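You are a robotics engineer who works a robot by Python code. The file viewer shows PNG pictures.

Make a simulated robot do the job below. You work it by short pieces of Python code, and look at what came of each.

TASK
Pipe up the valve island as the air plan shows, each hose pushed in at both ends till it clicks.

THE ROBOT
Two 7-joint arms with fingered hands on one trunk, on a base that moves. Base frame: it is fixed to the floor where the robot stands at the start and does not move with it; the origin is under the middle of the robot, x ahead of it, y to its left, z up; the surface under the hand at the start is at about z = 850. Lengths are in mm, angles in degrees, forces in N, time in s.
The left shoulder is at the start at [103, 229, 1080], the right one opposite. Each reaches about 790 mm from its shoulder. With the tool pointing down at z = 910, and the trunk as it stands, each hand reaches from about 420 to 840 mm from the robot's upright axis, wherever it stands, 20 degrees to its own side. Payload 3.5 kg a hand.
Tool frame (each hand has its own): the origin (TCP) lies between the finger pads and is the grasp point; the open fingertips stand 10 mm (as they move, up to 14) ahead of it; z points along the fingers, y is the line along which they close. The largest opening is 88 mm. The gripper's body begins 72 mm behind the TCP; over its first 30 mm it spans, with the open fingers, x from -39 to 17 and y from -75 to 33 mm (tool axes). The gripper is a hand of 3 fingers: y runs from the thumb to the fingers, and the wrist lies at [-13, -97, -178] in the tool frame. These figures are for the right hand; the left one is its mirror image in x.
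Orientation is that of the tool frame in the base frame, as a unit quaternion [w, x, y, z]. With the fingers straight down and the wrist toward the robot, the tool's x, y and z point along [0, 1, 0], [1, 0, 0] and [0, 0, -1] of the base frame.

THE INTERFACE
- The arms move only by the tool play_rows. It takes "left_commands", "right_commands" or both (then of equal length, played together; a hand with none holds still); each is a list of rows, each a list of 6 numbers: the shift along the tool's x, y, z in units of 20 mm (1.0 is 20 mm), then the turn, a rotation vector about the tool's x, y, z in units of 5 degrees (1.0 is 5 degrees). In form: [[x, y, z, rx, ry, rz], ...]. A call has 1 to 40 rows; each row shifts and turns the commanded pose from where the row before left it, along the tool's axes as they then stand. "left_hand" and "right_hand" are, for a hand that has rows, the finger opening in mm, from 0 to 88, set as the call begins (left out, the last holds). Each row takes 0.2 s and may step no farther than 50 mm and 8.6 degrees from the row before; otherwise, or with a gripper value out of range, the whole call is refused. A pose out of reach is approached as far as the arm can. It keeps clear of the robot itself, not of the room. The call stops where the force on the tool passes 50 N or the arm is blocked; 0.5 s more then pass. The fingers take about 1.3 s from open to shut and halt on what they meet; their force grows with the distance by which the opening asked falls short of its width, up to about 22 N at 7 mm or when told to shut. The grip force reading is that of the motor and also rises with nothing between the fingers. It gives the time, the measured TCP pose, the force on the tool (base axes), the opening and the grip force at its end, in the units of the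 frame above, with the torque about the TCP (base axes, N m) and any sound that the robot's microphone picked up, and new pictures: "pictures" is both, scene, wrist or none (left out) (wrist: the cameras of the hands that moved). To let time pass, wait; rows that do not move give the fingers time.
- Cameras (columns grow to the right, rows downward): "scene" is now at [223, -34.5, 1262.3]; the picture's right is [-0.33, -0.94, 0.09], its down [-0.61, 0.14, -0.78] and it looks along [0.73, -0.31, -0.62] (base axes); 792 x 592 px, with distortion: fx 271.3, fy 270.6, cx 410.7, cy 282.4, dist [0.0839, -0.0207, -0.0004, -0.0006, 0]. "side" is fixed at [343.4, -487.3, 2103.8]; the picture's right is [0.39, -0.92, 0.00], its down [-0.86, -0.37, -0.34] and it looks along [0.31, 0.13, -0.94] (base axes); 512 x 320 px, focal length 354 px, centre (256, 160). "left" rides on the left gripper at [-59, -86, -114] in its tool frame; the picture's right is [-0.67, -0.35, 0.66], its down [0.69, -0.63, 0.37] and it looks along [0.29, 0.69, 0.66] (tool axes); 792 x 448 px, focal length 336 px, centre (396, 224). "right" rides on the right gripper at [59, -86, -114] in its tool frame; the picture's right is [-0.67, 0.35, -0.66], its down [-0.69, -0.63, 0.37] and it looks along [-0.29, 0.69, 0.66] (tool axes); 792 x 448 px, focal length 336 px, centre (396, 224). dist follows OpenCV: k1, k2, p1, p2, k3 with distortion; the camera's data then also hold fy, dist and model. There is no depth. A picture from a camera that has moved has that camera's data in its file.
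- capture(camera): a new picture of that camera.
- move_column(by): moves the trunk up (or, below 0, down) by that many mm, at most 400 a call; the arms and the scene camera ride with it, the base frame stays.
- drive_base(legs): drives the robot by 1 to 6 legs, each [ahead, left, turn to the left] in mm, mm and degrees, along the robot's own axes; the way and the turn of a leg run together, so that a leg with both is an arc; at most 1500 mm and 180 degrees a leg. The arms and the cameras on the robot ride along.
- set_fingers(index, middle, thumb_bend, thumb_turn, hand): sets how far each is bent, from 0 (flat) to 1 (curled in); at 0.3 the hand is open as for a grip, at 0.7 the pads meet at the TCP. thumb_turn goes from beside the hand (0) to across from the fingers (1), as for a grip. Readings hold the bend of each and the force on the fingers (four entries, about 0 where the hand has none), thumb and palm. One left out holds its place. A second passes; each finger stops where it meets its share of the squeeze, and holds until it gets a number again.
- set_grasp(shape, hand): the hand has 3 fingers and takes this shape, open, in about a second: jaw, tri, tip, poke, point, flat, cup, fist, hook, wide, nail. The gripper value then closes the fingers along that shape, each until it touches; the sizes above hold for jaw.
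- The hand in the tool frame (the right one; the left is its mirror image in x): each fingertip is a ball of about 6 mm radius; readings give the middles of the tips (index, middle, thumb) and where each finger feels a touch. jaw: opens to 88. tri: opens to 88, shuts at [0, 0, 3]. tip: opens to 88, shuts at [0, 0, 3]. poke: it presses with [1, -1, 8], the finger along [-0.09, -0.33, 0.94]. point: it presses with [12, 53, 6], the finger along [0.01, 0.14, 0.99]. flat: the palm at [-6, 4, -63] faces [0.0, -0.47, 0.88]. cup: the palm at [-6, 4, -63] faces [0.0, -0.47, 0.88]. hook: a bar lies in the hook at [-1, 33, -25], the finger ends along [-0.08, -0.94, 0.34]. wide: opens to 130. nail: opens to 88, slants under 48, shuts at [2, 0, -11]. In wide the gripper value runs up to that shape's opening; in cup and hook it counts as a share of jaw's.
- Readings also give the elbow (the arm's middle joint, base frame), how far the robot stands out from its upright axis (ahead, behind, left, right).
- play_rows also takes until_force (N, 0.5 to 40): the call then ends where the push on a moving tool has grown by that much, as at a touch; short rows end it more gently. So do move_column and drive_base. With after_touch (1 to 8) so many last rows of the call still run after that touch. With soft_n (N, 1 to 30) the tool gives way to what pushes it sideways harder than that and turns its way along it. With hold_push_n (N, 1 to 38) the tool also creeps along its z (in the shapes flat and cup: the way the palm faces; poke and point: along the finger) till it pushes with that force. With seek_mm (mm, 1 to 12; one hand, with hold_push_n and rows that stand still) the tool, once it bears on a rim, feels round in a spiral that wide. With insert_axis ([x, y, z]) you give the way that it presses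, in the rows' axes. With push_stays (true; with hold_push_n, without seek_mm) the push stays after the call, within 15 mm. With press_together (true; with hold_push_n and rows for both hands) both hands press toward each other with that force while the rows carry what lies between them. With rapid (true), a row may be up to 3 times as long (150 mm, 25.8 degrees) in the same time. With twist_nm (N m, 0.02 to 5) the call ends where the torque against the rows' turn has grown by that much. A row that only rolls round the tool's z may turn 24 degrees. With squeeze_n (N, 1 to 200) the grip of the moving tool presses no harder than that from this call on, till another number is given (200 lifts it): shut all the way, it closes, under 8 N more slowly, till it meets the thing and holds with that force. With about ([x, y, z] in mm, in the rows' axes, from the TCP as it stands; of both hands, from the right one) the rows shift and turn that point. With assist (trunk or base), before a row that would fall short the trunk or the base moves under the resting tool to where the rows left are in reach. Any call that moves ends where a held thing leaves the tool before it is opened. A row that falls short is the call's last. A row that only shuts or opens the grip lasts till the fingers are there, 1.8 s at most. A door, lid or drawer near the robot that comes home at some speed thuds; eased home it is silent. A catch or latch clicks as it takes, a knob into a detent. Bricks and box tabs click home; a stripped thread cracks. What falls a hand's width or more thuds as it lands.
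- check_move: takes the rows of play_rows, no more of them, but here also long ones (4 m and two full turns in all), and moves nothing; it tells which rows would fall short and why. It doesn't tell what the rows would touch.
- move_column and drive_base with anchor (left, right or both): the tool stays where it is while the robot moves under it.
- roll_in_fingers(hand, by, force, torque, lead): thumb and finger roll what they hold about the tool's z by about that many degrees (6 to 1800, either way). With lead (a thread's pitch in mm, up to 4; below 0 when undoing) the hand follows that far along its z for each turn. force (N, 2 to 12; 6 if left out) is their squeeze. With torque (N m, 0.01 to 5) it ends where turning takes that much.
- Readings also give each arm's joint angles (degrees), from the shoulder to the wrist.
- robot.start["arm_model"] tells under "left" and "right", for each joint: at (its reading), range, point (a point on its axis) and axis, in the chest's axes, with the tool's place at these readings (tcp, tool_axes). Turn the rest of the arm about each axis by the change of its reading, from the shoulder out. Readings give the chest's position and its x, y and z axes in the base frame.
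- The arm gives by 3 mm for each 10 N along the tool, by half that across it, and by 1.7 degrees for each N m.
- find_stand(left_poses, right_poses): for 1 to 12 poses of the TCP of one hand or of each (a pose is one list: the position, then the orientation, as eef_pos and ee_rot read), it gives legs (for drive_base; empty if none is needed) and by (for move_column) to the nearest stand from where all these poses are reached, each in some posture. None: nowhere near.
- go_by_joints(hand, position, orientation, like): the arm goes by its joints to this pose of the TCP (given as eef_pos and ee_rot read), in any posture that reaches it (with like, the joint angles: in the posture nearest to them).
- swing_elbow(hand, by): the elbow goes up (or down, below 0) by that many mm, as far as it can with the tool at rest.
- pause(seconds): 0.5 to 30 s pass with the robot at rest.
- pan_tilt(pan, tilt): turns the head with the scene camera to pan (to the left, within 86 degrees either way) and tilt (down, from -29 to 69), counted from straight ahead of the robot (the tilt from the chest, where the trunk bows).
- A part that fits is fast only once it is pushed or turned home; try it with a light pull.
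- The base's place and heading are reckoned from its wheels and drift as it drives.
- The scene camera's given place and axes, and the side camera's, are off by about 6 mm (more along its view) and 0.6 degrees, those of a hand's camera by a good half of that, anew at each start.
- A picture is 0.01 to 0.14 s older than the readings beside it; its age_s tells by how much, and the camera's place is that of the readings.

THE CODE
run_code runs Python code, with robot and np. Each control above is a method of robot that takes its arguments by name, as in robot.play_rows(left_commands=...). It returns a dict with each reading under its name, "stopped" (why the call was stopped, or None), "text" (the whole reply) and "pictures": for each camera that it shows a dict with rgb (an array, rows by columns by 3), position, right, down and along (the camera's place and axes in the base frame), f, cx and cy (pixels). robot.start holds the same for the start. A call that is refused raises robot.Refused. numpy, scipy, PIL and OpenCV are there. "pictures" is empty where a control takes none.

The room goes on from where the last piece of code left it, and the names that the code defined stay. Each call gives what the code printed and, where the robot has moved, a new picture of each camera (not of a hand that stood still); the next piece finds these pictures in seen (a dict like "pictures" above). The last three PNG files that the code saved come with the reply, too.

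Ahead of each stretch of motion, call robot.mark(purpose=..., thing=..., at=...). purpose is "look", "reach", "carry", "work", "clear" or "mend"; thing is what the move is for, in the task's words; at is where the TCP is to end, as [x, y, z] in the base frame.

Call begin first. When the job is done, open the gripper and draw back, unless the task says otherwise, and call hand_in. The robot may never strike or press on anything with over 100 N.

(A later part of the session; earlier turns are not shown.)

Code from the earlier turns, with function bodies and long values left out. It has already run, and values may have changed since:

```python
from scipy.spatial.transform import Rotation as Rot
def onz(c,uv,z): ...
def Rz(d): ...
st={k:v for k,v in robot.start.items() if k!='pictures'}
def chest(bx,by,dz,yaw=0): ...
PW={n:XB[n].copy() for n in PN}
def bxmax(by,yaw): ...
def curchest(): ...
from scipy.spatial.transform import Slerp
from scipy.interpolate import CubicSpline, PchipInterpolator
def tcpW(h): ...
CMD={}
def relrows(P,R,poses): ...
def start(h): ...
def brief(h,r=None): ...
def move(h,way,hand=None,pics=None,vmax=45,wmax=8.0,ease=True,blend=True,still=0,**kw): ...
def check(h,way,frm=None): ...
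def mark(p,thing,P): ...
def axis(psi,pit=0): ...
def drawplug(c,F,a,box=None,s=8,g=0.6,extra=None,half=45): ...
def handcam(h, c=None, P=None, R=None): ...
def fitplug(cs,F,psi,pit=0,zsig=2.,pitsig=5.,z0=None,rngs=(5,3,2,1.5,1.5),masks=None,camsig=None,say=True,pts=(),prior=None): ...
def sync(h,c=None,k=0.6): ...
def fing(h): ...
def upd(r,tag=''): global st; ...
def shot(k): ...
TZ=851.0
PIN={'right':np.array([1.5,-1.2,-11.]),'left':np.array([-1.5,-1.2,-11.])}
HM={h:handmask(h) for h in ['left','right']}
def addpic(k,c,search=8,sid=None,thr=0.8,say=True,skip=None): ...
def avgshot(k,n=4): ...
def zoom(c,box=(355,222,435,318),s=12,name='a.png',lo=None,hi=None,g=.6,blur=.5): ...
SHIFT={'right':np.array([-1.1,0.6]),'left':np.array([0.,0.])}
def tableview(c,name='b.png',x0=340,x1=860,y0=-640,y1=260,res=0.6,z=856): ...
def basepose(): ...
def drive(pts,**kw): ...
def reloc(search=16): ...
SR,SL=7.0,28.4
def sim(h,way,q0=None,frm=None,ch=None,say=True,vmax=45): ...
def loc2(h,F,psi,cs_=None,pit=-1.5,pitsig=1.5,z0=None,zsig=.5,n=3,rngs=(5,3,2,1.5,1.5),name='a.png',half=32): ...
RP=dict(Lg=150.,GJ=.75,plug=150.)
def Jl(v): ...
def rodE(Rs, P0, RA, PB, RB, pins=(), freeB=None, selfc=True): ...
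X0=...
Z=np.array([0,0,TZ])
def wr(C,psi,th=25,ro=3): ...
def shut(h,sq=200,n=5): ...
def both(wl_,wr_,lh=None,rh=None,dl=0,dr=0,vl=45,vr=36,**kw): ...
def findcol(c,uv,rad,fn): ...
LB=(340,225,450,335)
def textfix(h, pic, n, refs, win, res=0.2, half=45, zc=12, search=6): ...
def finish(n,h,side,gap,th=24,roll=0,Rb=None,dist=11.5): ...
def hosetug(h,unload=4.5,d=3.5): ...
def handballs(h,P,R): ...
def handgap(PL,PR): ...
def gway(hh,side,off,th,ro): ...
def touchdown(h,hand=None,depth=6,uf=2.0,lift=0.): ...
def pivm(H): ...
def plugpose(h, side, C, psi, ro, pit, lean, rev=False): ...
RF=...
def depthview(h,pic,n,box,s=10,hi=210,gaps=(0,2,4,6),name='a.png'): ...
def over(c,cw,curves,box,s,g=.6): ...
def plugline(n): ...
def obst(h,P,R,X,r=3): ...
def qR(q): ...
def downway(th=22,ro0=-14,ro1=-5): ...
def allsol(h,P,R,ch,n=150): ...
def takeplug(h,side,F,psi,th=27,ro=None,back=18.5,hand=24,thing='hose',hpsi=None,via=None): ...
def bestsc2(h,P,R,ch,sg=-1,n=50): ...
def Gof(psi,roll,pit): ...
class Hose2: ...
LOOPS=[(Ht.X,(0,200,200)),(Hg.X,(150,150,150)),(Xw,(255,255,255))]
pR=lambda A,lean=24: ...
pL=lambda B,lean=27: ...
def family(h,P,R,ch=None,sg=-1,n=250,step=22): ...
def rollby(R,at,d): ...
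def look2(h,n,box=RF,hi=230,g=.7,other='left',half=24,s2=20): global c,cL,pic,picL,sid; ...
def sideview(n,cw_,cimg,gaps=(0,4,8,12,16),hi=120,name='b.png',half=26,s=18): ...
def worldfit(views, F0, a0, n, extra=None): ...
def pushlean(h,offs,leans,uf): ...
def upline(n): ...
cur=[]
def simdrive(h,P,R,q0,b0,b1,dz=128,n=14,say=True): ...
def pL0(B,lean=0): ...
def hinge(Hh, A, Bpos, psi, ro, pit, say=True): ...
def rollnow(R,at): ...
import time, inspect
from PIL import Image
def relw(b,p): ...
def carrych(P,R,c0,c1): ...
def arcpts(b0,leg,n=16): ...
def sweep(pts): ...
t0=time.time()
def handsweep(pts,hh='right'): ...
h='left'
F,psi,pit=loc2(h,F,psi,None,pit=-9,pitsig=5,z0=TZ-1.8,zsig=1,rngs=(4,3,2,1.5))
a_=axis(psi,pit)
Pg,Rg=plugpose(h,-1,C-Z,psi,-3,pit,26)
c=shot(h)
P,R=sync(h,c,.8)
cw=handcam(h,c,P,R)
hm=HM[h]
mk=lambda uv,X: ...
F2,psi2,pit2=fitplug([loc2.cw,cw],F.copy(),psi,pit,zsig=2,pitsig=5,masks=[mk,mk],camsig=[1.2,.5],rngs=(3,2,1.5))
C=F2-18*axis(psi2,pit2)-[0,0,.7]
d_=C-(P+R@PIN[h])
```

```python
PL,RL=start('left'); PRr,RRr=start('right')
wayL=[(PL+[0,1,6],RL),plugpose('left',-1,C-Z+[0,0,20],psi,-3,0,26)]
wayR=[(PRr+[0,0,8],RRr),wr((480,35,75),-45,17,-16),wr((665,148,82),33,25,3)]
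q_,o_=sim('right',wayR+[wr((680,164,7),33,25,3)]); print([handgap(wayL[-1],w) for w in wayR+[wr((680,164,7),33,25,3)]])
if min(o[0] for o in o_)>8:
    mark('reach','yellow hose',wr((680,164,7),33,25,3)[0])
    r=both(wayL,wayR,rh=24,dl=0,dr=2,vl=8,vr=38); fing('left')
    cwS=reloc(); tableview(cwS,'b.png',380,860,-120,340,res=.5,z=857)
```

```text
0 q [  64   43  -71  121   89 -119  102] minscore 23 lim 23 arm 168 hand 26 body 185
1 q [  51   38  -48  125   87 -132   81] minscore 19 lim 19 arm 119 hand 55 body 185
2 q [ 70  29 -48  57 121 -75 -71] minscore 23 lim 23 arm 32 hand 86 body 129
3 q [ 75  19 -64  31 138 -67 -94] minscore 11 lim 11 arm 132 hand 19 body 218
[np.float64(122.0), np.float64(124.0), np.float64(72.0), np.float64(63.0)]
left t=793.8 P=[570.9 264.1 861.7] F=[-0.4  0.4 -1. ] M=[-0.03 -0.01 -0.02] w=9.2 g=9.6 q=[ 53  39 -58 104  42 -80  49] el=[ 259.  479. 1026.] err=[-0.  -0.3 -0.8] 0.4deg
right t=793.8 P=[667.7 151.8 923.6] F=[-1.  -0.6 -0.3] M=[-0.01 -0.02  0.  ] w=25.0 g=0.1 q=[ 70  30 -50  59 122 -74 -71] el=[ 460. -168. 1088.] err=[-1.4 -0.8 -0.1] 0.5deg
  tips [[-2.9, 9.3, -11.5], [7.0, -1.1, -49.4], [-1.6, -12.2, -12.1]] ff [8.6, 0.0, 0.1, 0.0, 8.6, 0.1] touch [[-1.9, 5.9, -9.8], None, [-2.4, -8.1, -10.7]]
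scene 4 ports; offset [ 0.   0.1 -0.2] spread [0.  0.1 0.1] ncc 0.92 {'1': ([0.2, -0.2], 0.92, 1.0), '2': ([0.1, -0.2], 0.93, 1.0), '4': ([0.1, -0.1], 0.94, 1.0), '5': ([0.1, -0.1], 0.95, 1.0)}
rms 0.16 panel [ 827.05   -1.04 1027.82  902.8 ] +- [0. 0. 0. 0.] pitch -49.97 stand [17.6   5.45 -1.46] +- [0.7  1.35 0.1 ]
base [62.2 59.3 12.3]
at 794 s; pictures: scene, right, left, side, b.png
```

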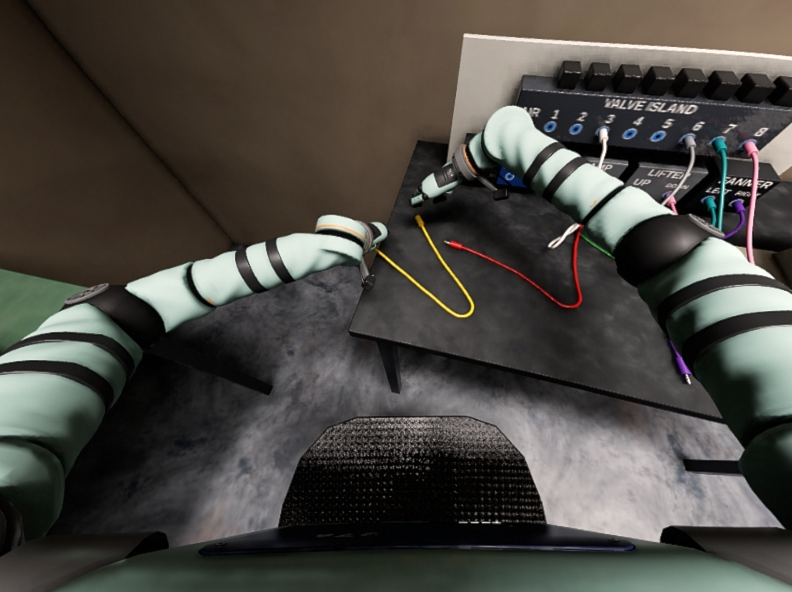

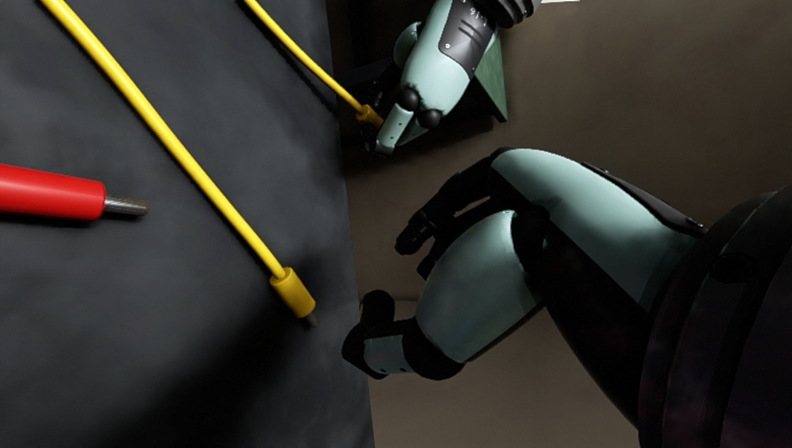

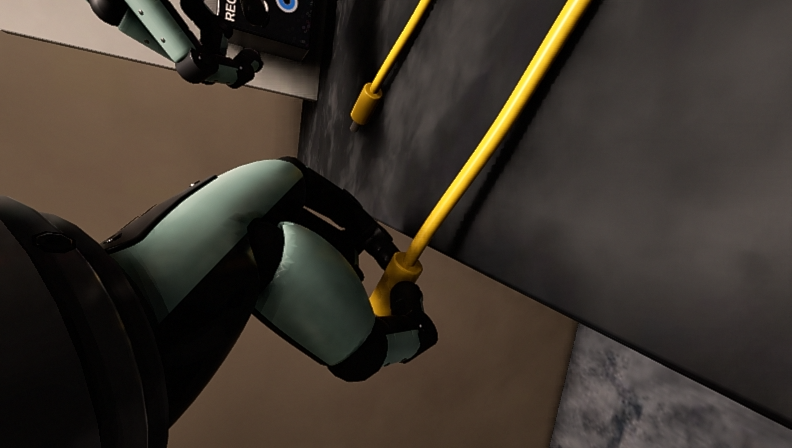

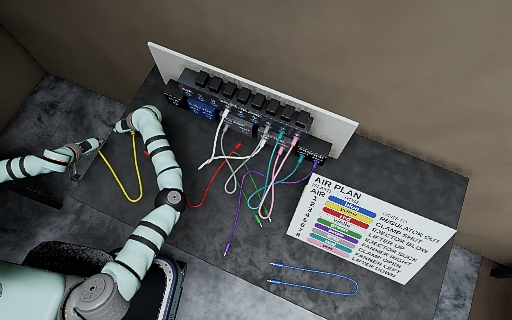

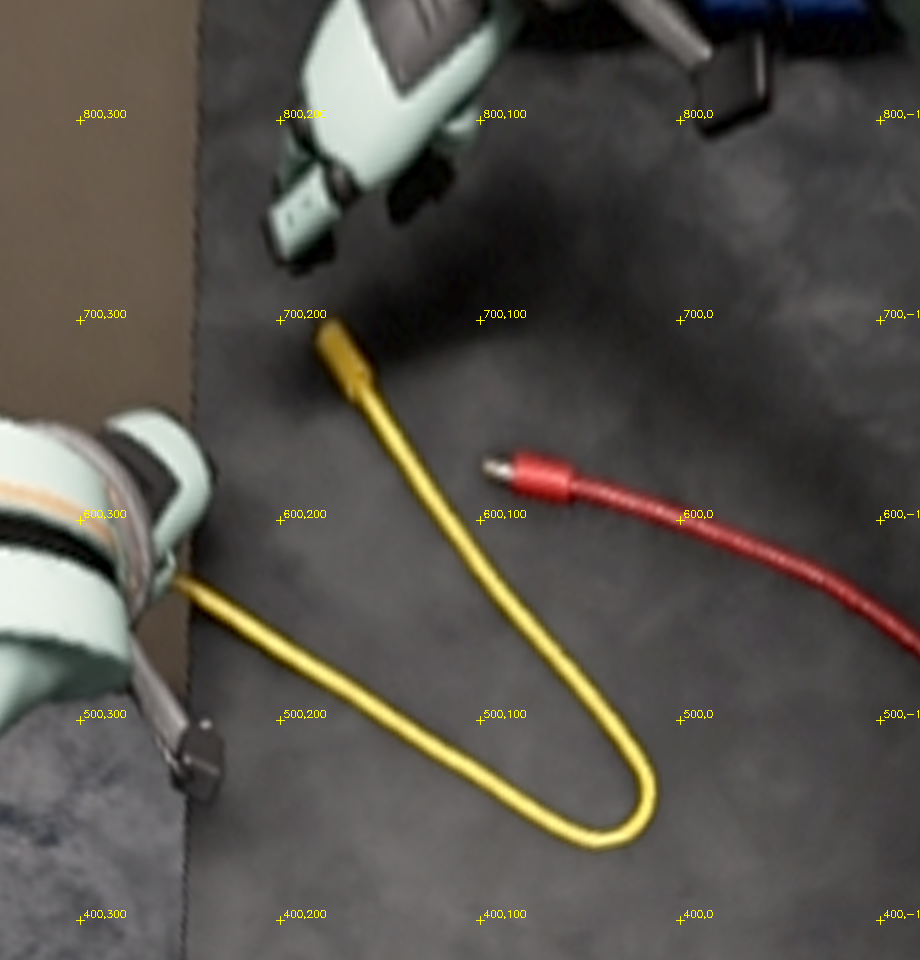

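```python
h='right'
F,psi,pit=loc2(h,[694,176,TZ+7],32,cwS)
Cg=F-18.5*axis(psi,0)-Z; Cg[2]=6
for th,ro in ((25,3),(28,4),(29,6)): sim(h,[wr(Cg,psi,th,ro)])
print(check(h,[wr(Cg,psi,28,4)]))
```

```text
plug [690.  173.9 857.7] psi 33.9 pit -1.5 cam shifts [-0.1  0.  -0.5 -0.2]
0 q [ 74  21 -65  35 138 -66 -93] minscore 15 lim 15 arm 131 hand 18 body 222
0 q [ 72  23 -64  40 137 -62 -95] minscore 20 lim 20 arm 126 hand 16 body 226
0 q [ 71  23 -63  40 138 -62 -97] minscore 20 lim 20 arm 121 hand 15 body 226
('every row is in reach', 2)
at 794 s; pictures: scene, side, a.png
```

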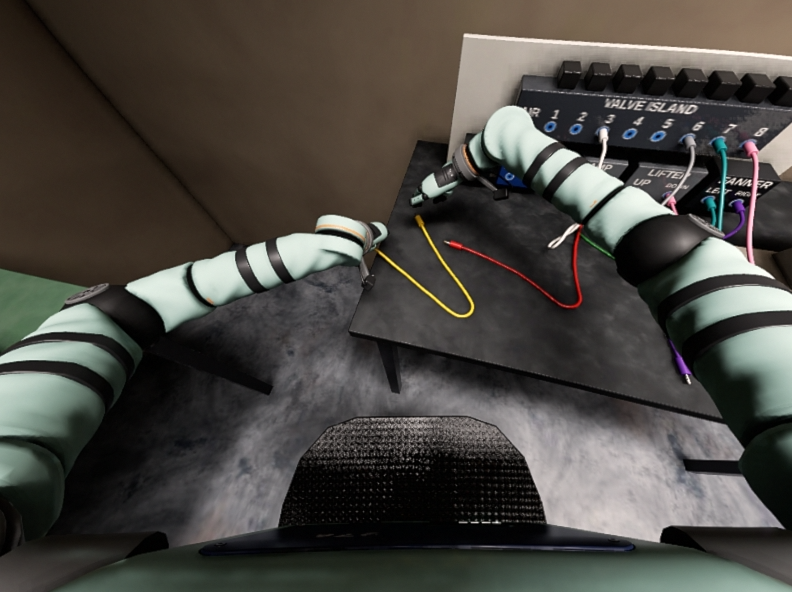

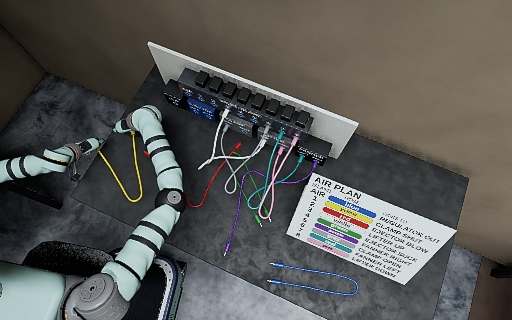

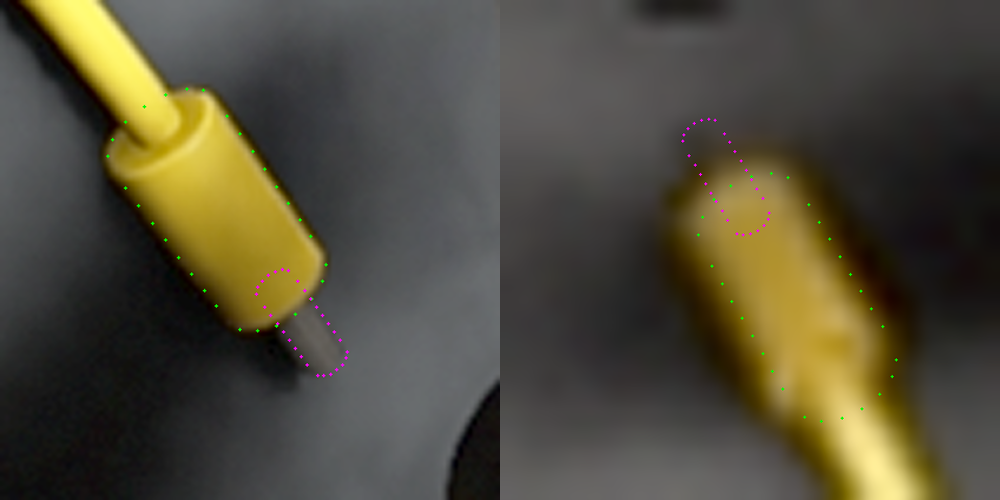

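```python
r=takeplug(h,1,F,psi,th=27,ro=3.5,thing='yellow hose')
Image.fromarray(zoom(shot(h),RF,8,None,hi=230,g=.7)).save('a.png')
```

```text
right t=796.1 P=[678.4 167.9 853.7] F=[ 0.1 -0.2 -0.3] M=[ 0.02 -0.03 -0.01] w=25.0 g=0.0 q=[ 68  20 -47  42 119 -71 -86] el=[ 444. -122. 1063.] err=[-0.5 -0.7  1.2] 0.4deg
   left_touch : [[-2.0, 5.9, -9.9], None, [-2.5, -8.3, -11.2]]
   right joints allow a turn about the tool's z of : [40.0, -20.0]
off [-0.1 -0.1 -0.6]
stopped PIN [674.7 163.7   7. ] F [-0.1, 0.7, 0.2]
right t=799.4 P=[678.9 169.1 849.3] F=[ 0.4 -0.5  0.3] M=[ 0.   -0.02  0.02] w=8.0 g=9.6 q=[ 68  19 -47  41 119 -71 -88] el=[ 443. -121. 1059.] err=[-0.1  0.4  0.4] 0.1deg
   left_mean force : [-0.07, -0.07, -0.04]
   left_touch : [[-2.6, 4.4, -10.1], None, [-1.8, -7.9, -10.2]]
   right_mean force : [-0.13, -0.01, 0.37]
   right_touch : [[1.9, 4.6, -10.6], None, [2.0, -7.9, -10.9]]
   right joints allow a turn about the tool's z of : [40.0, -10.0]
  tips [[2.7, 8.5, -9.9], [-7.5, -2.9, -45.8], [2.0, -12.1, -12.5]] ff [9.0, 0.0, 0.0, 0.0, 9.0, 0.0] touch [[1.9, 4.6, -10.6], None, [2.0, -7.9, -10.9]]
at 799 s; pictures: scene, right, side, a.png
```

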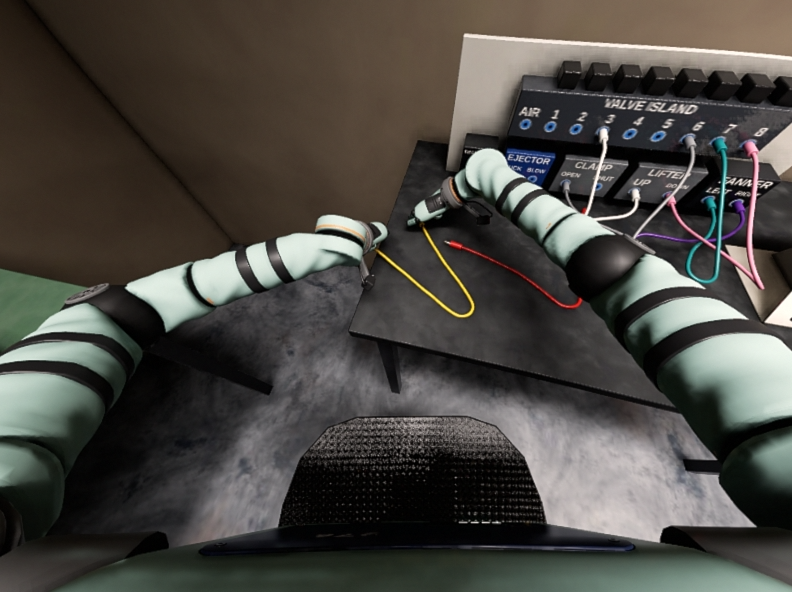

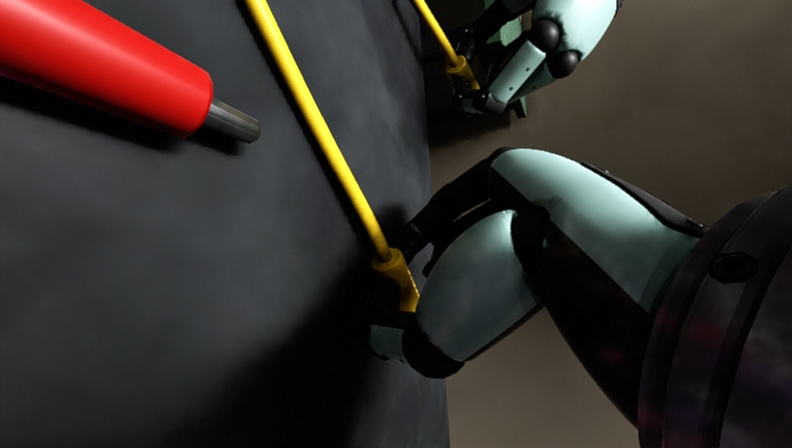

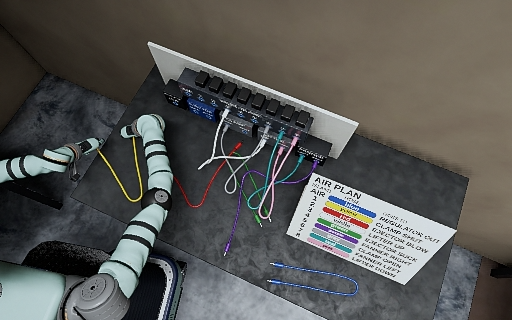

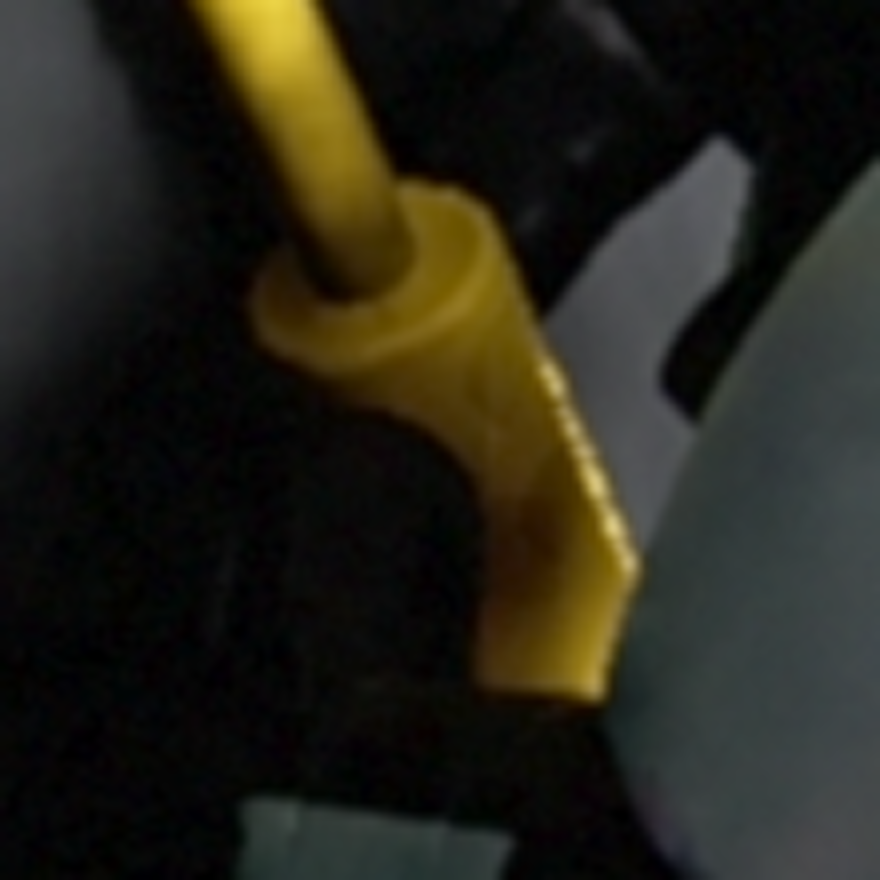

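```python
A0=(674.7,163.7,7,33.9,3.5,0); B0=(566.9,260.3,20,61,-3,0)
pts=[(620,128,4),(560,85,4),(500,35,4),(467,15,4),(442,35,4),(470,95,4),(520,180,6)]
Hy=Hose2(A0,B0,pts,chir=180); print(Hy.go(A0,B0))
import copy
def hingeA(Hh,Apos,psi,ro,pit,B,say=True):
    # A end free about its pinch axis: solve by nulling the moment
    A=np.r_[Apos,psi,ro,pit].astype(float); out=[]
    for it in range(4):
        Hh.go(A,B); m0=Hh.mA[1]; n=Gof(*A[3:])[:,1]
        if it==0: ang=0.; step=6*np.sign(m0) 
        else: step=-m0*(ang-out[-1][0])/(m0-out[-1][1]+1e-9)
        out.append((ang,m0)); ang+=np.clip(step,-25,25); G=Rot.from_rotvec(np.radians(ang)*Gof(psi,ro,pit)[:,1]).as_matrix()@Gof(psi,ro,pit)
        e=Rot.from_matrix(G).as_euler('ZYX',degrees=True); A[3:]=e[0],e[2],-e[1]
    if say: print('A free -> heading %.0f pitch %.0f'%(A[3],A[5]),'res',round(out[-1][1]),'apex',(Hh.X[22]-Z).round())
    return A
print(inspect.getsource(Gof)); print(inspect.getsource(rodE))
t0=time.time()
H1=copy.deepcopy(Hy)
print(H1.go((690,0,200,0,0,25),(690,160,200,0,0,25)))
print(H1.go((790,-235,60,-5,-15,0),(740,-75,200,5,10,20)))
X0=H1.X.copy(); cur=[(X0,(255,255,0))]
for ro in (40,55,70):
    H2=copy.deepcopy(H1); X=hinge(H2,(800,-235,52,-1,-20,0),(790,-75,177),0,ro,0); print('   mA',H2.mA.round()); cur.append((X,(255,200,0)))
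print(time.time()-t0); print(LOOPS.keys() if isinstance(LOOPS,dict) else type(LOOPS))
```

```text
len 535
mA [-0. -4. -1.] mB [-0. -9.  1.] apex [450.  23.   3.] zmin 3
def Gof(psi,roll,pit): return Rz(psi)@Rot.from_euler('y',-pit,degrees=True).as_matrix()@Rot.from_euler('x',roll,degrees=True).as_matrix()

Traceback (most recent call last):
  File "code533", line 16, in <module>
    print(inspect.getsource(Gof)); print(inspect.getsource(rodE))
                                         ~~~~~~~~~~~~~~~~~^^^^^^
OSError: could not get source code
at 799 s; pictures: none, as the robot has not moved
```

```python
t0=time.time()
H1=copy.deepcopy(Hy)
print(H1.go((690,0,200,0,0,25),(690,160,200,0,0,25)))
print(H1.go((790,-235,60,-5,-15,0),(740,-75,200,5,10,20)))
X0=H1.X.copy(); cur=[(X0,(255,255,0))]
for ro in (40,55,70):
    H2=copy.deepcopy(H1); X=hinge(H2,(800,-235,52,-1,-20,0),(790,-75,177),0,ro,0); print('   mA',H2.mA.round(),'mB',H2.mB.round()); cur.append((X,(255,200,0)))
print(time.time()-t0); print(LOOPS.keys() if isinstance(LOOPS,dict) else [(len(l),type(l)) for l in LOOPS], RP)
H3=copy.deepcopy(Hy); H3.go((690,0,200,0,0,25),(690,160,200,0,0,25))
for A_ in [(640,-180,430,0,0,60),(600,-160,430,0,10,70),(560,-130,430,0,10,80),(650,-150,400,0,25,50),(640,-220,400,-15,10,55)]:
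    X=hinge(H3,A_,(790,-75,177),0,5,0); print('   A',A_,'mA',H3.mA.round(),'mB',H3.mB.round())
print(time.time()-t0)
```

```text
mA [  1. -23. -14.] mB [ -1. -23.  14.] apex [535.  79.   7.] zmin 6
mA [  5.  -7. -17.] mB [ -2. -29.  11.] apex [ 566. -114.    5.] zmin 3
(790, -75, 177) ro 40 psi 0 pit 0 -> heading -28 pitch 34 apex [595. -86.   3.]
   mA [  7.  -2. -22.] mB [ -5. -26.  29.]
(790, -75, 177) ro 55 psi 0 pit 0 -> heading -26 pitch 22 apex [594. -86.   5.]
   mA [  8.  -3. -22.] mB [ -6. -17.  34.]
(790, -75, 177) ro 70 psi 0 pit 0 -> heading -15 pitch 11 apex [591. -89.   8.]
   mA [  8.  -3. -22.] mB [-7. -8. 37.]
5.074512243270874
[(2, <class 'tuple'>), (2, <class 'tuple'>), (2, <class 'tuple'>)] {'Lg': 140, 'GJ': 0.75, 'plug': 150.0}
(790, -75, 177) ro 5 psi 0 pit 0 -> heading 2 pitch -5 apex [ 542. -159.  184.]
   A (640, -180, 430, 0, 0, 60) mA [ -1. -18.  -5.] mB [-5.  3. 11.]
(790, -75, 177) ro 5 psi 0 pit 0 -> heading 1 pitch -3 apex [ 537. -141.  174.]
   A (600, -160, 430, 0, 10, 70) mA [ -3. -16.  -1.] mB [-5.  2.  8.]
(790, -75, 177) ro 5 psi 0 pit 0 -> heading 1 pitch -3 apex [ 531. -116.  168.]
   A (560, -130, 430, 0, 10, 80) mA [ -3. -13.   0.] mB [-5.  2.  3.]
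(790, -75, 177) ro 5 psi 0 pit 0 -> heading 1 pitch 1 apex [ 540. -142.  160.]
   A (650, -150, 400, 0, 25, 50) mA [ -3. -22.   8.] mB [-4. -0.  6.]
(790, -75, 177) ro 5 psi 0 pit 0 -> heading 2 pitch 2 apex [ 547. -171.  155.]
   A (640, -220, 400, -15, 10, 55) mA [ -1. -21.  -4.] mB [-5. -1. 14.]
11.33964991569519
at 799 s; pictures: none, as the robot has not moved
```

```python
t0=time.time(); Bp=(800,-75,177,-1,5,0)
for Ap in [(640,-190,400),(690,-190,390),(730,-190,370),(730,-190,400),(760,-200,360)]:
    A_=hingeA(H3,Ap,-8,15,60,Bp,say=False); print(Ap,'A',A_[3:].round(),H3.go(A_,Bp))
print(time.time()-t0)
```

```text
(640, -190, 400) A [-42.  48.  80.] mA [-1. -0.  1.] mB [-4. -3. 12.] apex [ 563. -170.  149.] zmin 146
(690, -190, 390) A [-19.  25.  72.] mA [0. 0. 3.] mB [-4. -3. 13.] apex [ 575. -190.  152.] zmin 149
(730, -190, 370) A [-12.  18.  66.] mA [1. 0. 5.] mB [-4. -5. 15.] apex [ 592. -208.  145.] zmin 142
(730, -190, 400) A [-12.  18.  66.] mA [ 1. -0.  5.] mB [-4.  0. 15.] apex [ 589. -209.  178.] zmin 173
(760, -200, 360) A [-10.  16.  63.] mA [ 2. -0.  6.] mB [-4. -6. 18.] apex [ 615. -229.  140.] zmin 137
3.911930561065674
at 799 s; pictures: none, as the robot has not moved
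```

```python
bI=(100,-145,0); b0=basepose(); print(np.round(b0,1))
def tostand(S,bf,bt):
    S=np.array(S,float); p=Rz(bt[2]-bf[2])@(np.r_[S[:2],0]-[bf[0],bf[1],0])+[bt[0],bt[1],0]; return np.r_[p[:2],S[2],S[3]+bt[2]-bf[2],S[4:]]
Af=(692,-175,404,-10,16,67); Bf=(760,-75,181,-1,5,0)
A3=tostand(Af,bI,b0); B3=tostand(Bf,bI,b0); print(A3.round(),B3.round())
A1=(660,155,90,28,5,28); B1=(590,262,22,52,-3,2)
A2=(640,140,240,14,10,58); B2=(645,262,45,32,0,4)
H4=copy.deepcopy(Hy)
for A_,B_ in ((A1,B1),(A2,B2),(A3,B3)): print(H4.go(A_,B_), handgap(pL(B_,26),pR(A_,27)))
qa,_=sim('right',[pR(A,27) for A in (A1,A2,A3)]); qb,_=sim('left',[pL(B,26) for B in (B1,B2,B3)])
chI=chest(bI[0],bI[1],110,bI[2])
print('at the ports')
sim('left',[pL((796,-75,177,-1,5,0),26),pL((812,-75,177,-1,5,0),30)],q0=qb,frm=pL(Bf,26),ch=chI)
wS=[pR(A,27) for A in ((730,-175,400,-10,16,66),(745,-225,270,-6,-5,45),(765,-235,130,-3,-20,15),(786,-235,52,-1,-22,0),(808,-235,52,-1,-22,0))]
sim('right',wS,q0=qa,frm=pR(Af,27),ch=chI); print([handgap(pL((812,-75,177,-1,5,0),26),w) for w in wS])
```

```text
[62.1 59.4 12.3]
[647. 156. 404.   2.  16.  67.] [692. 268. 181.  11.   5.   0.]
mA [ 0. -4. -0.] mB [-0. -7.  1.] apex [438.  46.   2.] zmin 2 52.0
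mA [ 1. -4.  9.] mB [-4. -3. 10.] apex [517.  45.  26.] zmin 20 110.0
mA [1. 2. 6.] mB [-5.  0. 13.] apex [510.  97. 187.] zmin 180 111.0
0 q [ 57  38 -50  83 100 -35 -87] minscore 40 lim 40 arm 137 hand 44 body 242
1 q [ 38  15 -12 108  62 -51 -84] minscore 36 lim 36 arm 36 hand 97 body 137
2 q [ 57  14  -9 108  49 -60 -65] minscore 34 lim 34 arm 48 hand 199 body 145
0 q [ 51  36 -52  98  43 -71  29] minscore 46 lim 46 arm 135 hand 37 body 245
1 q [ 64  38 -58  82  65 -52  -8] minscore 51 lim 51 arm 141 hand 45 body 233
2 q [ 92  38 -75  57 126 -61 -52] minscore 37 lim 37 arm 219 hand 94 body 250
at the ports
0 q [ 96  30 -81  39 138 -63 -64] minscore 19 lim 19 arm 147 hand 31 body 232
1 q [ 98  28 -89  34 146 -58 -72] minscore 14 lim 14 arm 142 hand 17 body 227
0 q [ 62  22 -16 100  49 -50 -62] minscore 44 lim 44 arm 140 hand 175 body 227
1 q [ 57  25 -21 100  46 -71 -42] minscore 43 lim 43 arm 114 hand 102 body 220
2 q [ 78  37 -60  74  76 -66 -29] minscore 49 lim 49 arm 128 hand 65 body 238
3 q [ 86  23 -78  38 109 -61 -56] minscore 18 lim 18 arm 115 hand 39 body 226
4 q [ 88   9 -62   8 107 -65 -74] minscore -107 lim -12 arm 107 hand 24 body 195
[np.float64(115.0), np.float64(93.0), np.float64(84.0), np.float64(103.0), np.float64(98.0)]
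at 799 s; pictures: none, as the robot has not moved
```

```python
print(bxmax(-150,0),curchest()[0],chest(*b0[:2],110,b0[2])[0])
for bI in ((138,-150,0),(132,-150,4)):
    A3=tostand(Af,bI,b0); B3=tostand(Bf,bI,b0); print(bI,A3.round(),B3.round(),bxmax(bI[1],bI[2]))
    A1=(655,158,90,28,5,28); B1=(580,262,22,52,-3,2)
    A2=(620,148,240,14,10,58); B2=(620,265,45,32,0,4)
    qa,_=sim('right',[pR(A,27) for A in (A1,A2,A3)]); qb,_=sim('left',[pL(B,26) for B in (B1,B2,B3)])
    chI=chest(bI[0],bI[1],110,bI[2])
    sim('left',[pL((796,-75,177,-1,5,0),26),pL((812,-75,177,-1,5,0),30)],q0=qb,frm=pL(Bf,26),ch=chI)
    sim('right',wS,q0=qa,frm=pR(Af,27),ch=chI)
```

```text
160.1183805147621 [  68.66   59.59 1175.3 ] [  73.72   59.67 1173.33]
(138, -150, 0) [609. 153. 404.   2.  16.  67.] [654. 265. 181.  11.   5.   0.] 160.1183805147621
0 q [ 57  38 -51  84  98 -34 -85] minscore 40 lim 40 arm 137 hand 44 body 242
1 q [ 37  17 -16 111  56 -49 -77] minscore 33 lim 33 arm 38 hand 97 body 145
2 q [ 54   5  -5 117  47 -71 -66] minscore 27 lim 27 arm 35 hand 199 body 117
0 q [ 50  37 -52 100  42 -72  30] minscore 44 lim 44 arm 135 hand 36 body 246
1 q [ 52  34 -43  89  61 -64 -10] minscore 47 lim 47 arm 141 hand 46 body 216
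2 q [ 82  42 -59  73 110 -68 -38] minscore 53 lim 53 arm 200 hand 94 body 253
0 q [ 88  39 -67  61 119 -65 -48] minscore 41 lim 41 arm 140 hand 31 body 256
1 q [ 92  39 -76  59 123 -56 -55] minscore 39 lim 39 arm 137 hand 17 body 253
0 q [ 58  14 -11 109  47 -61 -62] minscore 35 lim 35 arm 110 hand 175 body 203
1 q [ 51  14 -12 109  44 -84 -46] minscore 34 lim 34 arm 78 hand 102 body 179
2 q [ 67  34 -45  86  69 -81 -24] minscore 39 lim 39 arm 87 hand 65 body 196
3 q [ 78  30 -66  59  92 -68 -40] minscore 39 lim 39 arm 95 hand 39 body 243
4 q [ 83  26 -74  48 102 -62 -48] minscore 28 lim 28 arm 90 hand 17 body 234
(132, -150, 4) [620. 115. 404.  -2.  16.  67.] [673. 224. 181.   7.   5.   0.] 155.17203192122324
0 q [ 57  38 -51  84  98 -34 -85] minscore 40 lim 40 arm 137 hand 44 body 242
1 q [ 37  17 -16 111  56 -49 -77] minscore 33 lim 33 arm 38 hand 97 body 145
2 q [ 52   4   0 119  48 -75 -67] minscore 25 lim 25 arm 34 hand 199 body 116
0 q [ 50  37 -52 100  42 -72  30] minscore 44 lim 44 arm 135 hand 36 body 246
1 q [ 52  34 -43  89  61 -64 -10] minscore 47 lim 47 arm 141 hand 46 body 216
2 q [ 89  36 -68  64 117 -64 -45] minscore 44 lim 44 arm 201 hand 94 body 250
0 q [ 94  31 -75  49 128 -63 -57] minscore 29 lim 29 arm 144 hand 31 body 235
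1 q [ 97  30 -83  46 135 -56 -65] minscore 26 lim 26 arm 140 hand 17 body 231
0 q [ 55  10  -2 112  49 -68 -67] minscore 32 lim 32 arm 94 hand 175 body 187
1 q [ 48  13  -6 111  44 -87 -49] minscore 31 lim 31 arm 67 hand 102 body 159
2 q [ 59  32 -33  89  66 -89 -25] minscore 36 lim 36 arm 75 hand 65 body 184
3 q [ 71  33 -54  64  86 -75 -37] minscore 44 lim 44 arm 90 hand 39 body 250
4 q [ 77  32 -63  54  93 -68 -44] minscore 34 lim 34 arm 88 hand 17 body 247
at 799 s; pictures: none, as the robot has not moved
```

```python
def dual(wayL,wayR,vmax=36,wmax=7.5,pre=0,**kw):
    W={'left':[start('left')]+wayL,'right':[start('right')]+wayR}; Ls=[]
    for w in W.values():
        Ps=np.array([p for p,_ in w]); Rs=Rot.from_matrix(np.array([r_ for _,r_ in w]))
        Ls.append(np.maximum(np.linalg.norm(np.diff(Ps,axis=0),axis=1)/vmax,np.degrees((Rs[:-1].inv()*Rs[1:]).magnitude())/wmax))
    u=np.r_[0,np.cumsum(np.maximum(np.max(Ls,0),1e-3))]; t=np.linspace(0,u[-1],600); F_={}; ds=0
    for k,w in W.items():
        Ps=np.array([p for p,_ in w]); fp=PchipInterpolator(u,Ps); fr=Slerp(u,Rot.from_matrix(np.array([r_ for _,r_ in w]))); F_[k]=(fp,fr); p=fp(t); r_=fr(t)
        ds=np.maximum(ds,np.maximum(np.linalg.norm(np.diff(p,axis=0),axis=1)/vmax,np.degrees((r_[:-1].inv()*r_[1:]).magnitude())/wmax))
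    s=np.r_[0,np.cumsum(ds+1e-9)]; n=max(1,int(np.ceil(s[-1])))
    while True:
        w=np.ones(n)
        if n>=4: w[0]=.2; w[1]=.6; w[-1]=.35
        if n>=6: w[-2]=.7
        if w.sum()>=s[-1]: break
        n+=1
    tt=np.clip(np.interp(np.cumsum(w)/w.sum()*s[-1],s,t),0,u[-1]); tt[-1]=u[-1]; a={}
    for k,(fp,fr) in F_.items():
        poses=list(zip(fp(tt),fr(tt).as_matrix())); a[k+'_commands']=relrows(*W[k][0],poses); CMD[k]=poses[-1]
    print('rows',n); r=upd(robot.play_rows(**a,**kw),'dual')
    if r['stopped']: print('STOPPED',r['stopped']); CMD.clear()
    for k in W:
        brief(k); fing(k)
        if k in CMD and np.linalg.norm(tcpW(k)[0]-CMD[k][0])>6: CMD.pop(k)
    return r
bI=(140,-150,0); A3=tostand(Af,bI,b0); B3=tostand(Bf,bI,b0)
Aa=(674,163,22,33.5,3.5,3); Ba=(568,261,21,60,-3,0)
mark('carry','yellow hose',PW['1']-[34,0,0])
r=dual([pL(B,26) for B in (Ba,B1,B2,B3)],[pR(A,27) for A in (Aa,A1,A2,A3)],vmax=32,wmax=7)
```

```text
rows 17
left t=804.0 P=[ 657.6  265.8 1022.3] F=[ 0.4  0.9 -0.1] M=[0.03 0.03 0.02] w=9.1 g=9.5 q=[ 84  44 -63  75 112 -66 -38] el=[ 323.  472. 1177.] err=[-0.5  0.5 -0.4] 0.5deg
  tips [[-2.9, 9.3, -11.5], [7.0, -1.1, -49.4], [-2.1, -13.6, -12.1]] ff [7.3, 0.0, 0.0, 0.1, 7.3, 0.0] touch [[-2.3, 5.6, -11.1], None, [-1.7, -7.6, -11.1]]
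right t=804.0 P=[ 613.4  154.2 1257. ] F=[-0.1 -0.2 -0.6] M=[-0.03  0.   -0.03] w=7.8 g=10.0 q=[ 58  24 -19 119  42 -60 -46] el=[ 430. -176. 1028.] err=[-3.5 -2.2 -0.5] 0.5deg
  tips [[2.9, 7.4, -11.4], [-6.8, -2.0, -50.5], [3.8, -13.5, -12.1]] ff [8.3, 0.0, 0.1, 0.0, 8.5, 0.1] touch [[2.7, 4.5, -10.7], None, [4.3, -7.8, -10.8]]
at 804 s; pictures: scene, right, left, side
```

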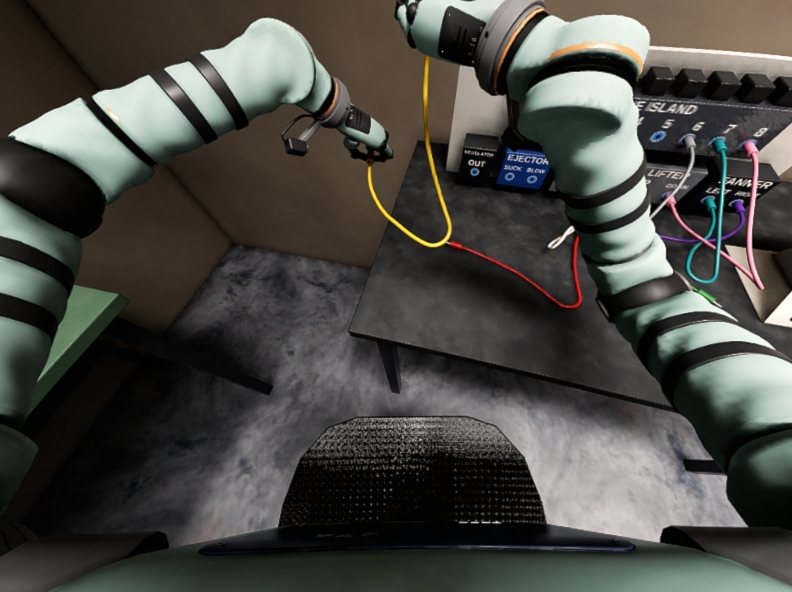

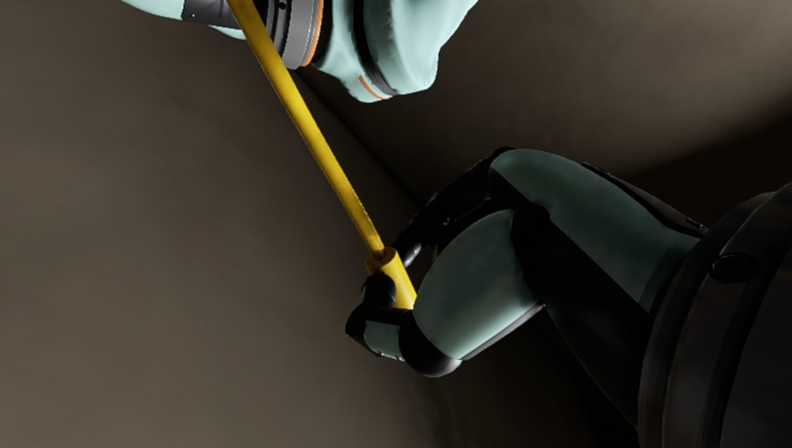

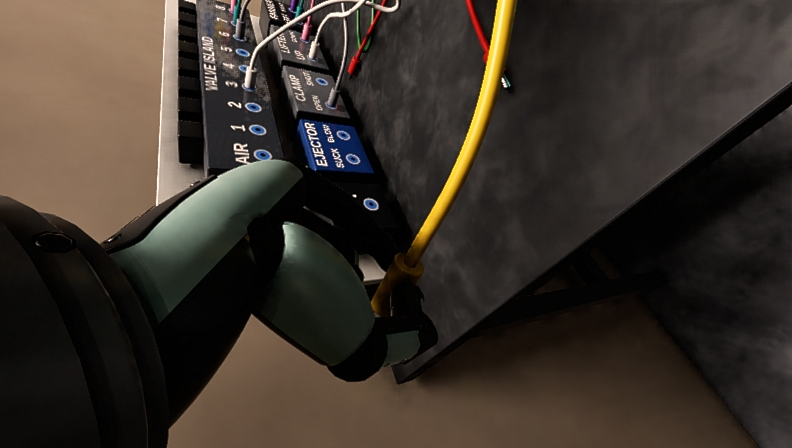

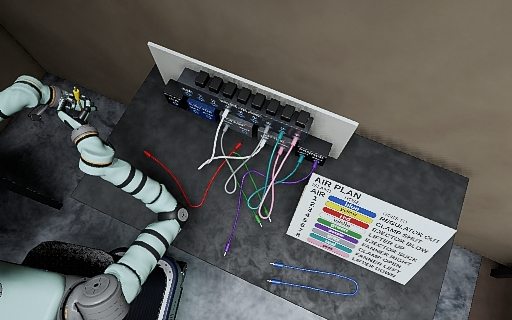

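```python
m=sweep([bI])
if m[0]>=20 and m[1:].min()>20:
    r=drive([bI]); cwS=reloc(25); brief('left'); brief('right'); fing('left'); fing('right')
```

```text
base [113, 107, 101, 96, 90, 85, 80, 75, 71, 66, 62, 59, 55, 52, 49, 45]
left [173, 173, 173, 173, 172, 157, 144, 134, 120, 108, 99, 89, 82, 76, 70, 65]
right [126, 126, 126, 126, 126, 126, 126, 126, 126, 126, 126, 126, 126, 126, 126, 122]
legs [[55.1, -216.7, -12.3]]
scene 7 ports; offset [ 0.   1.1 -0.4] spread [0.  0.9 0.7] ncc 0.81 
rms 0.33 panel [ 827.05   -1.04 1027.82  902.8 ] +- [0. 0. 0. 0.] pitch -49.97 stand [12.98  4.74 -1.65] +- [1.39 2.63 0.2 ]
base [ 138.2 -151.9   -0. ]
left t=806.7 P=[ 767.2  -78.1 1022.1] F=[ 1.  -1.4  0.7] M=[ 0.01 -0.02  0.  ] w=8.6 g=9.4 q=[ 84  44 -63  75 112 -66 -38] el=[ 483.  194. 1175.]
right t=806.7 P=[ 699.  -176.2 1256.5] F=[ 0.   0.3 -0.3] M=[-0.01  0.03  0.  ] w=7.7 g=10.3 q=[ 58  24 -19 119  42 -60 -46] el=[ 451. -458. 1029.]
  tips [[-2.9, 9.3, -11.5], [7.0, -1.1, -49.4], [-1.0, -12.2, -11.1]] ff [7.8, 0.1, 0.1, 0.0, 7.7, 0.0] touch [[-2.0, 5.4, -9.5], None, [-1.6, -8.0, -10.3]]
  tips [[2.6, 8.8, -10.4], [-6.8, -2.0, -50.5], [3.1, -13.3, -12.0]] ff [8.5, 0.1, 0.0, 0.0, 8.8, 0.0] touch [[3.0, 4.5, -10.1], None, [3.1, -9.0, -9.7]]
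at 807 s; pictures: scene, right, left, side
```

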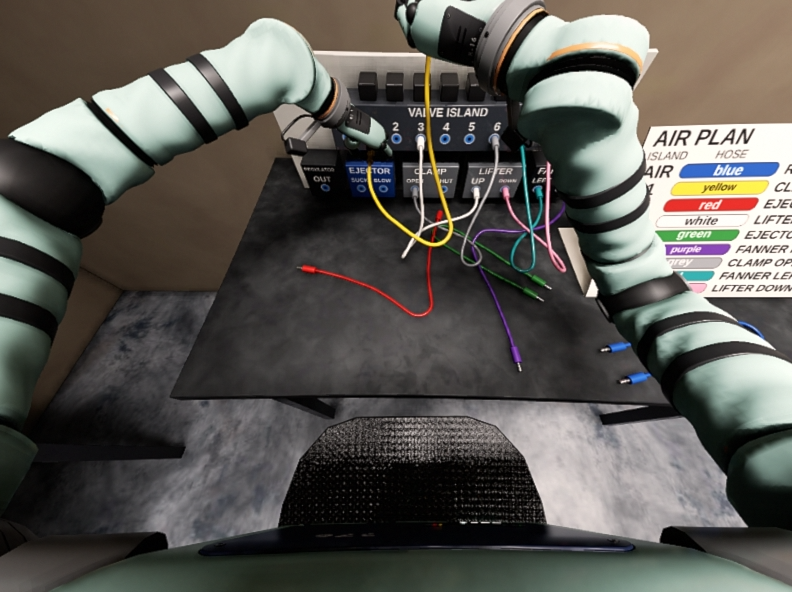

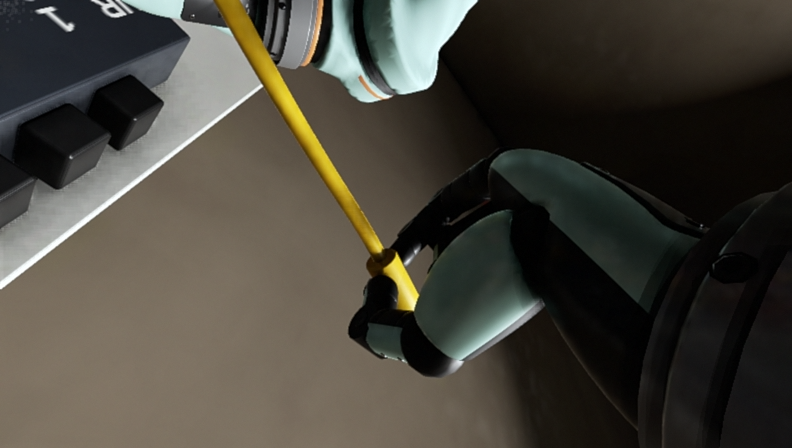

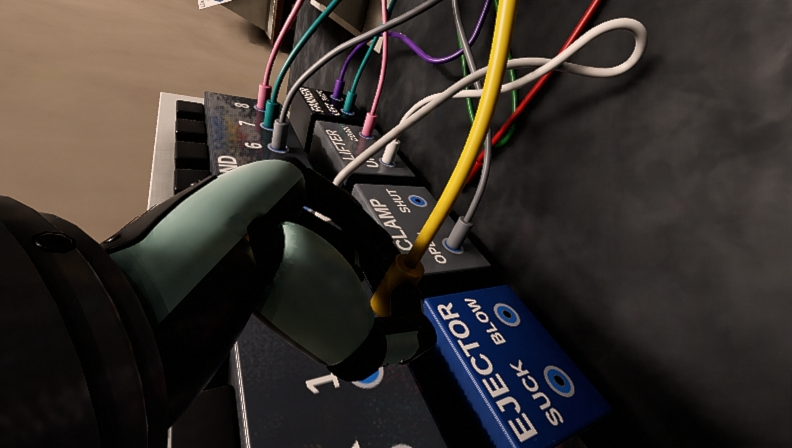

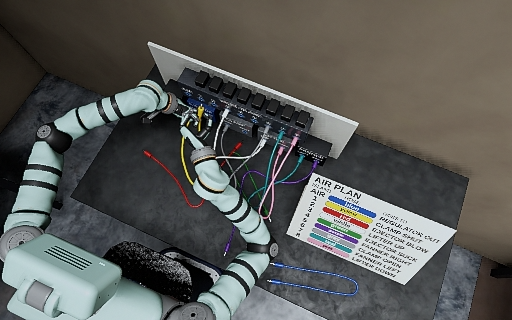

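```python
h='left'; n='1'
c=avgshot(h,5); pic=addpic(h,c,search=12,thr=.7)
Image.fromarray(zoom(c,LB,10,None,hi=130,g=.55)).save('a.png')
s=avgshot('scene',4); Image.fromarray(zoom(s,(335,115,415,185),12,None,hi=160,g=.55)).save('b.png')
print(SHIFT)
```

```text
left 3 ports; offset [ 0.   0.8 -0.5] spread [0.  0.3 0.2] ncc 0.93 {'SUCK': ([0.7, -0.4], 0.94, 1.0), 'BLOW': ([0.8, -0.5], 0.94, 1.0), 'SHUT': ([1.1, -0.7], 0.93, 1.0)}
{'right': array([-0.8,  0.5]), 'left': array([0., 0.])}
at 808 s; pictures: a.png, b.png
```

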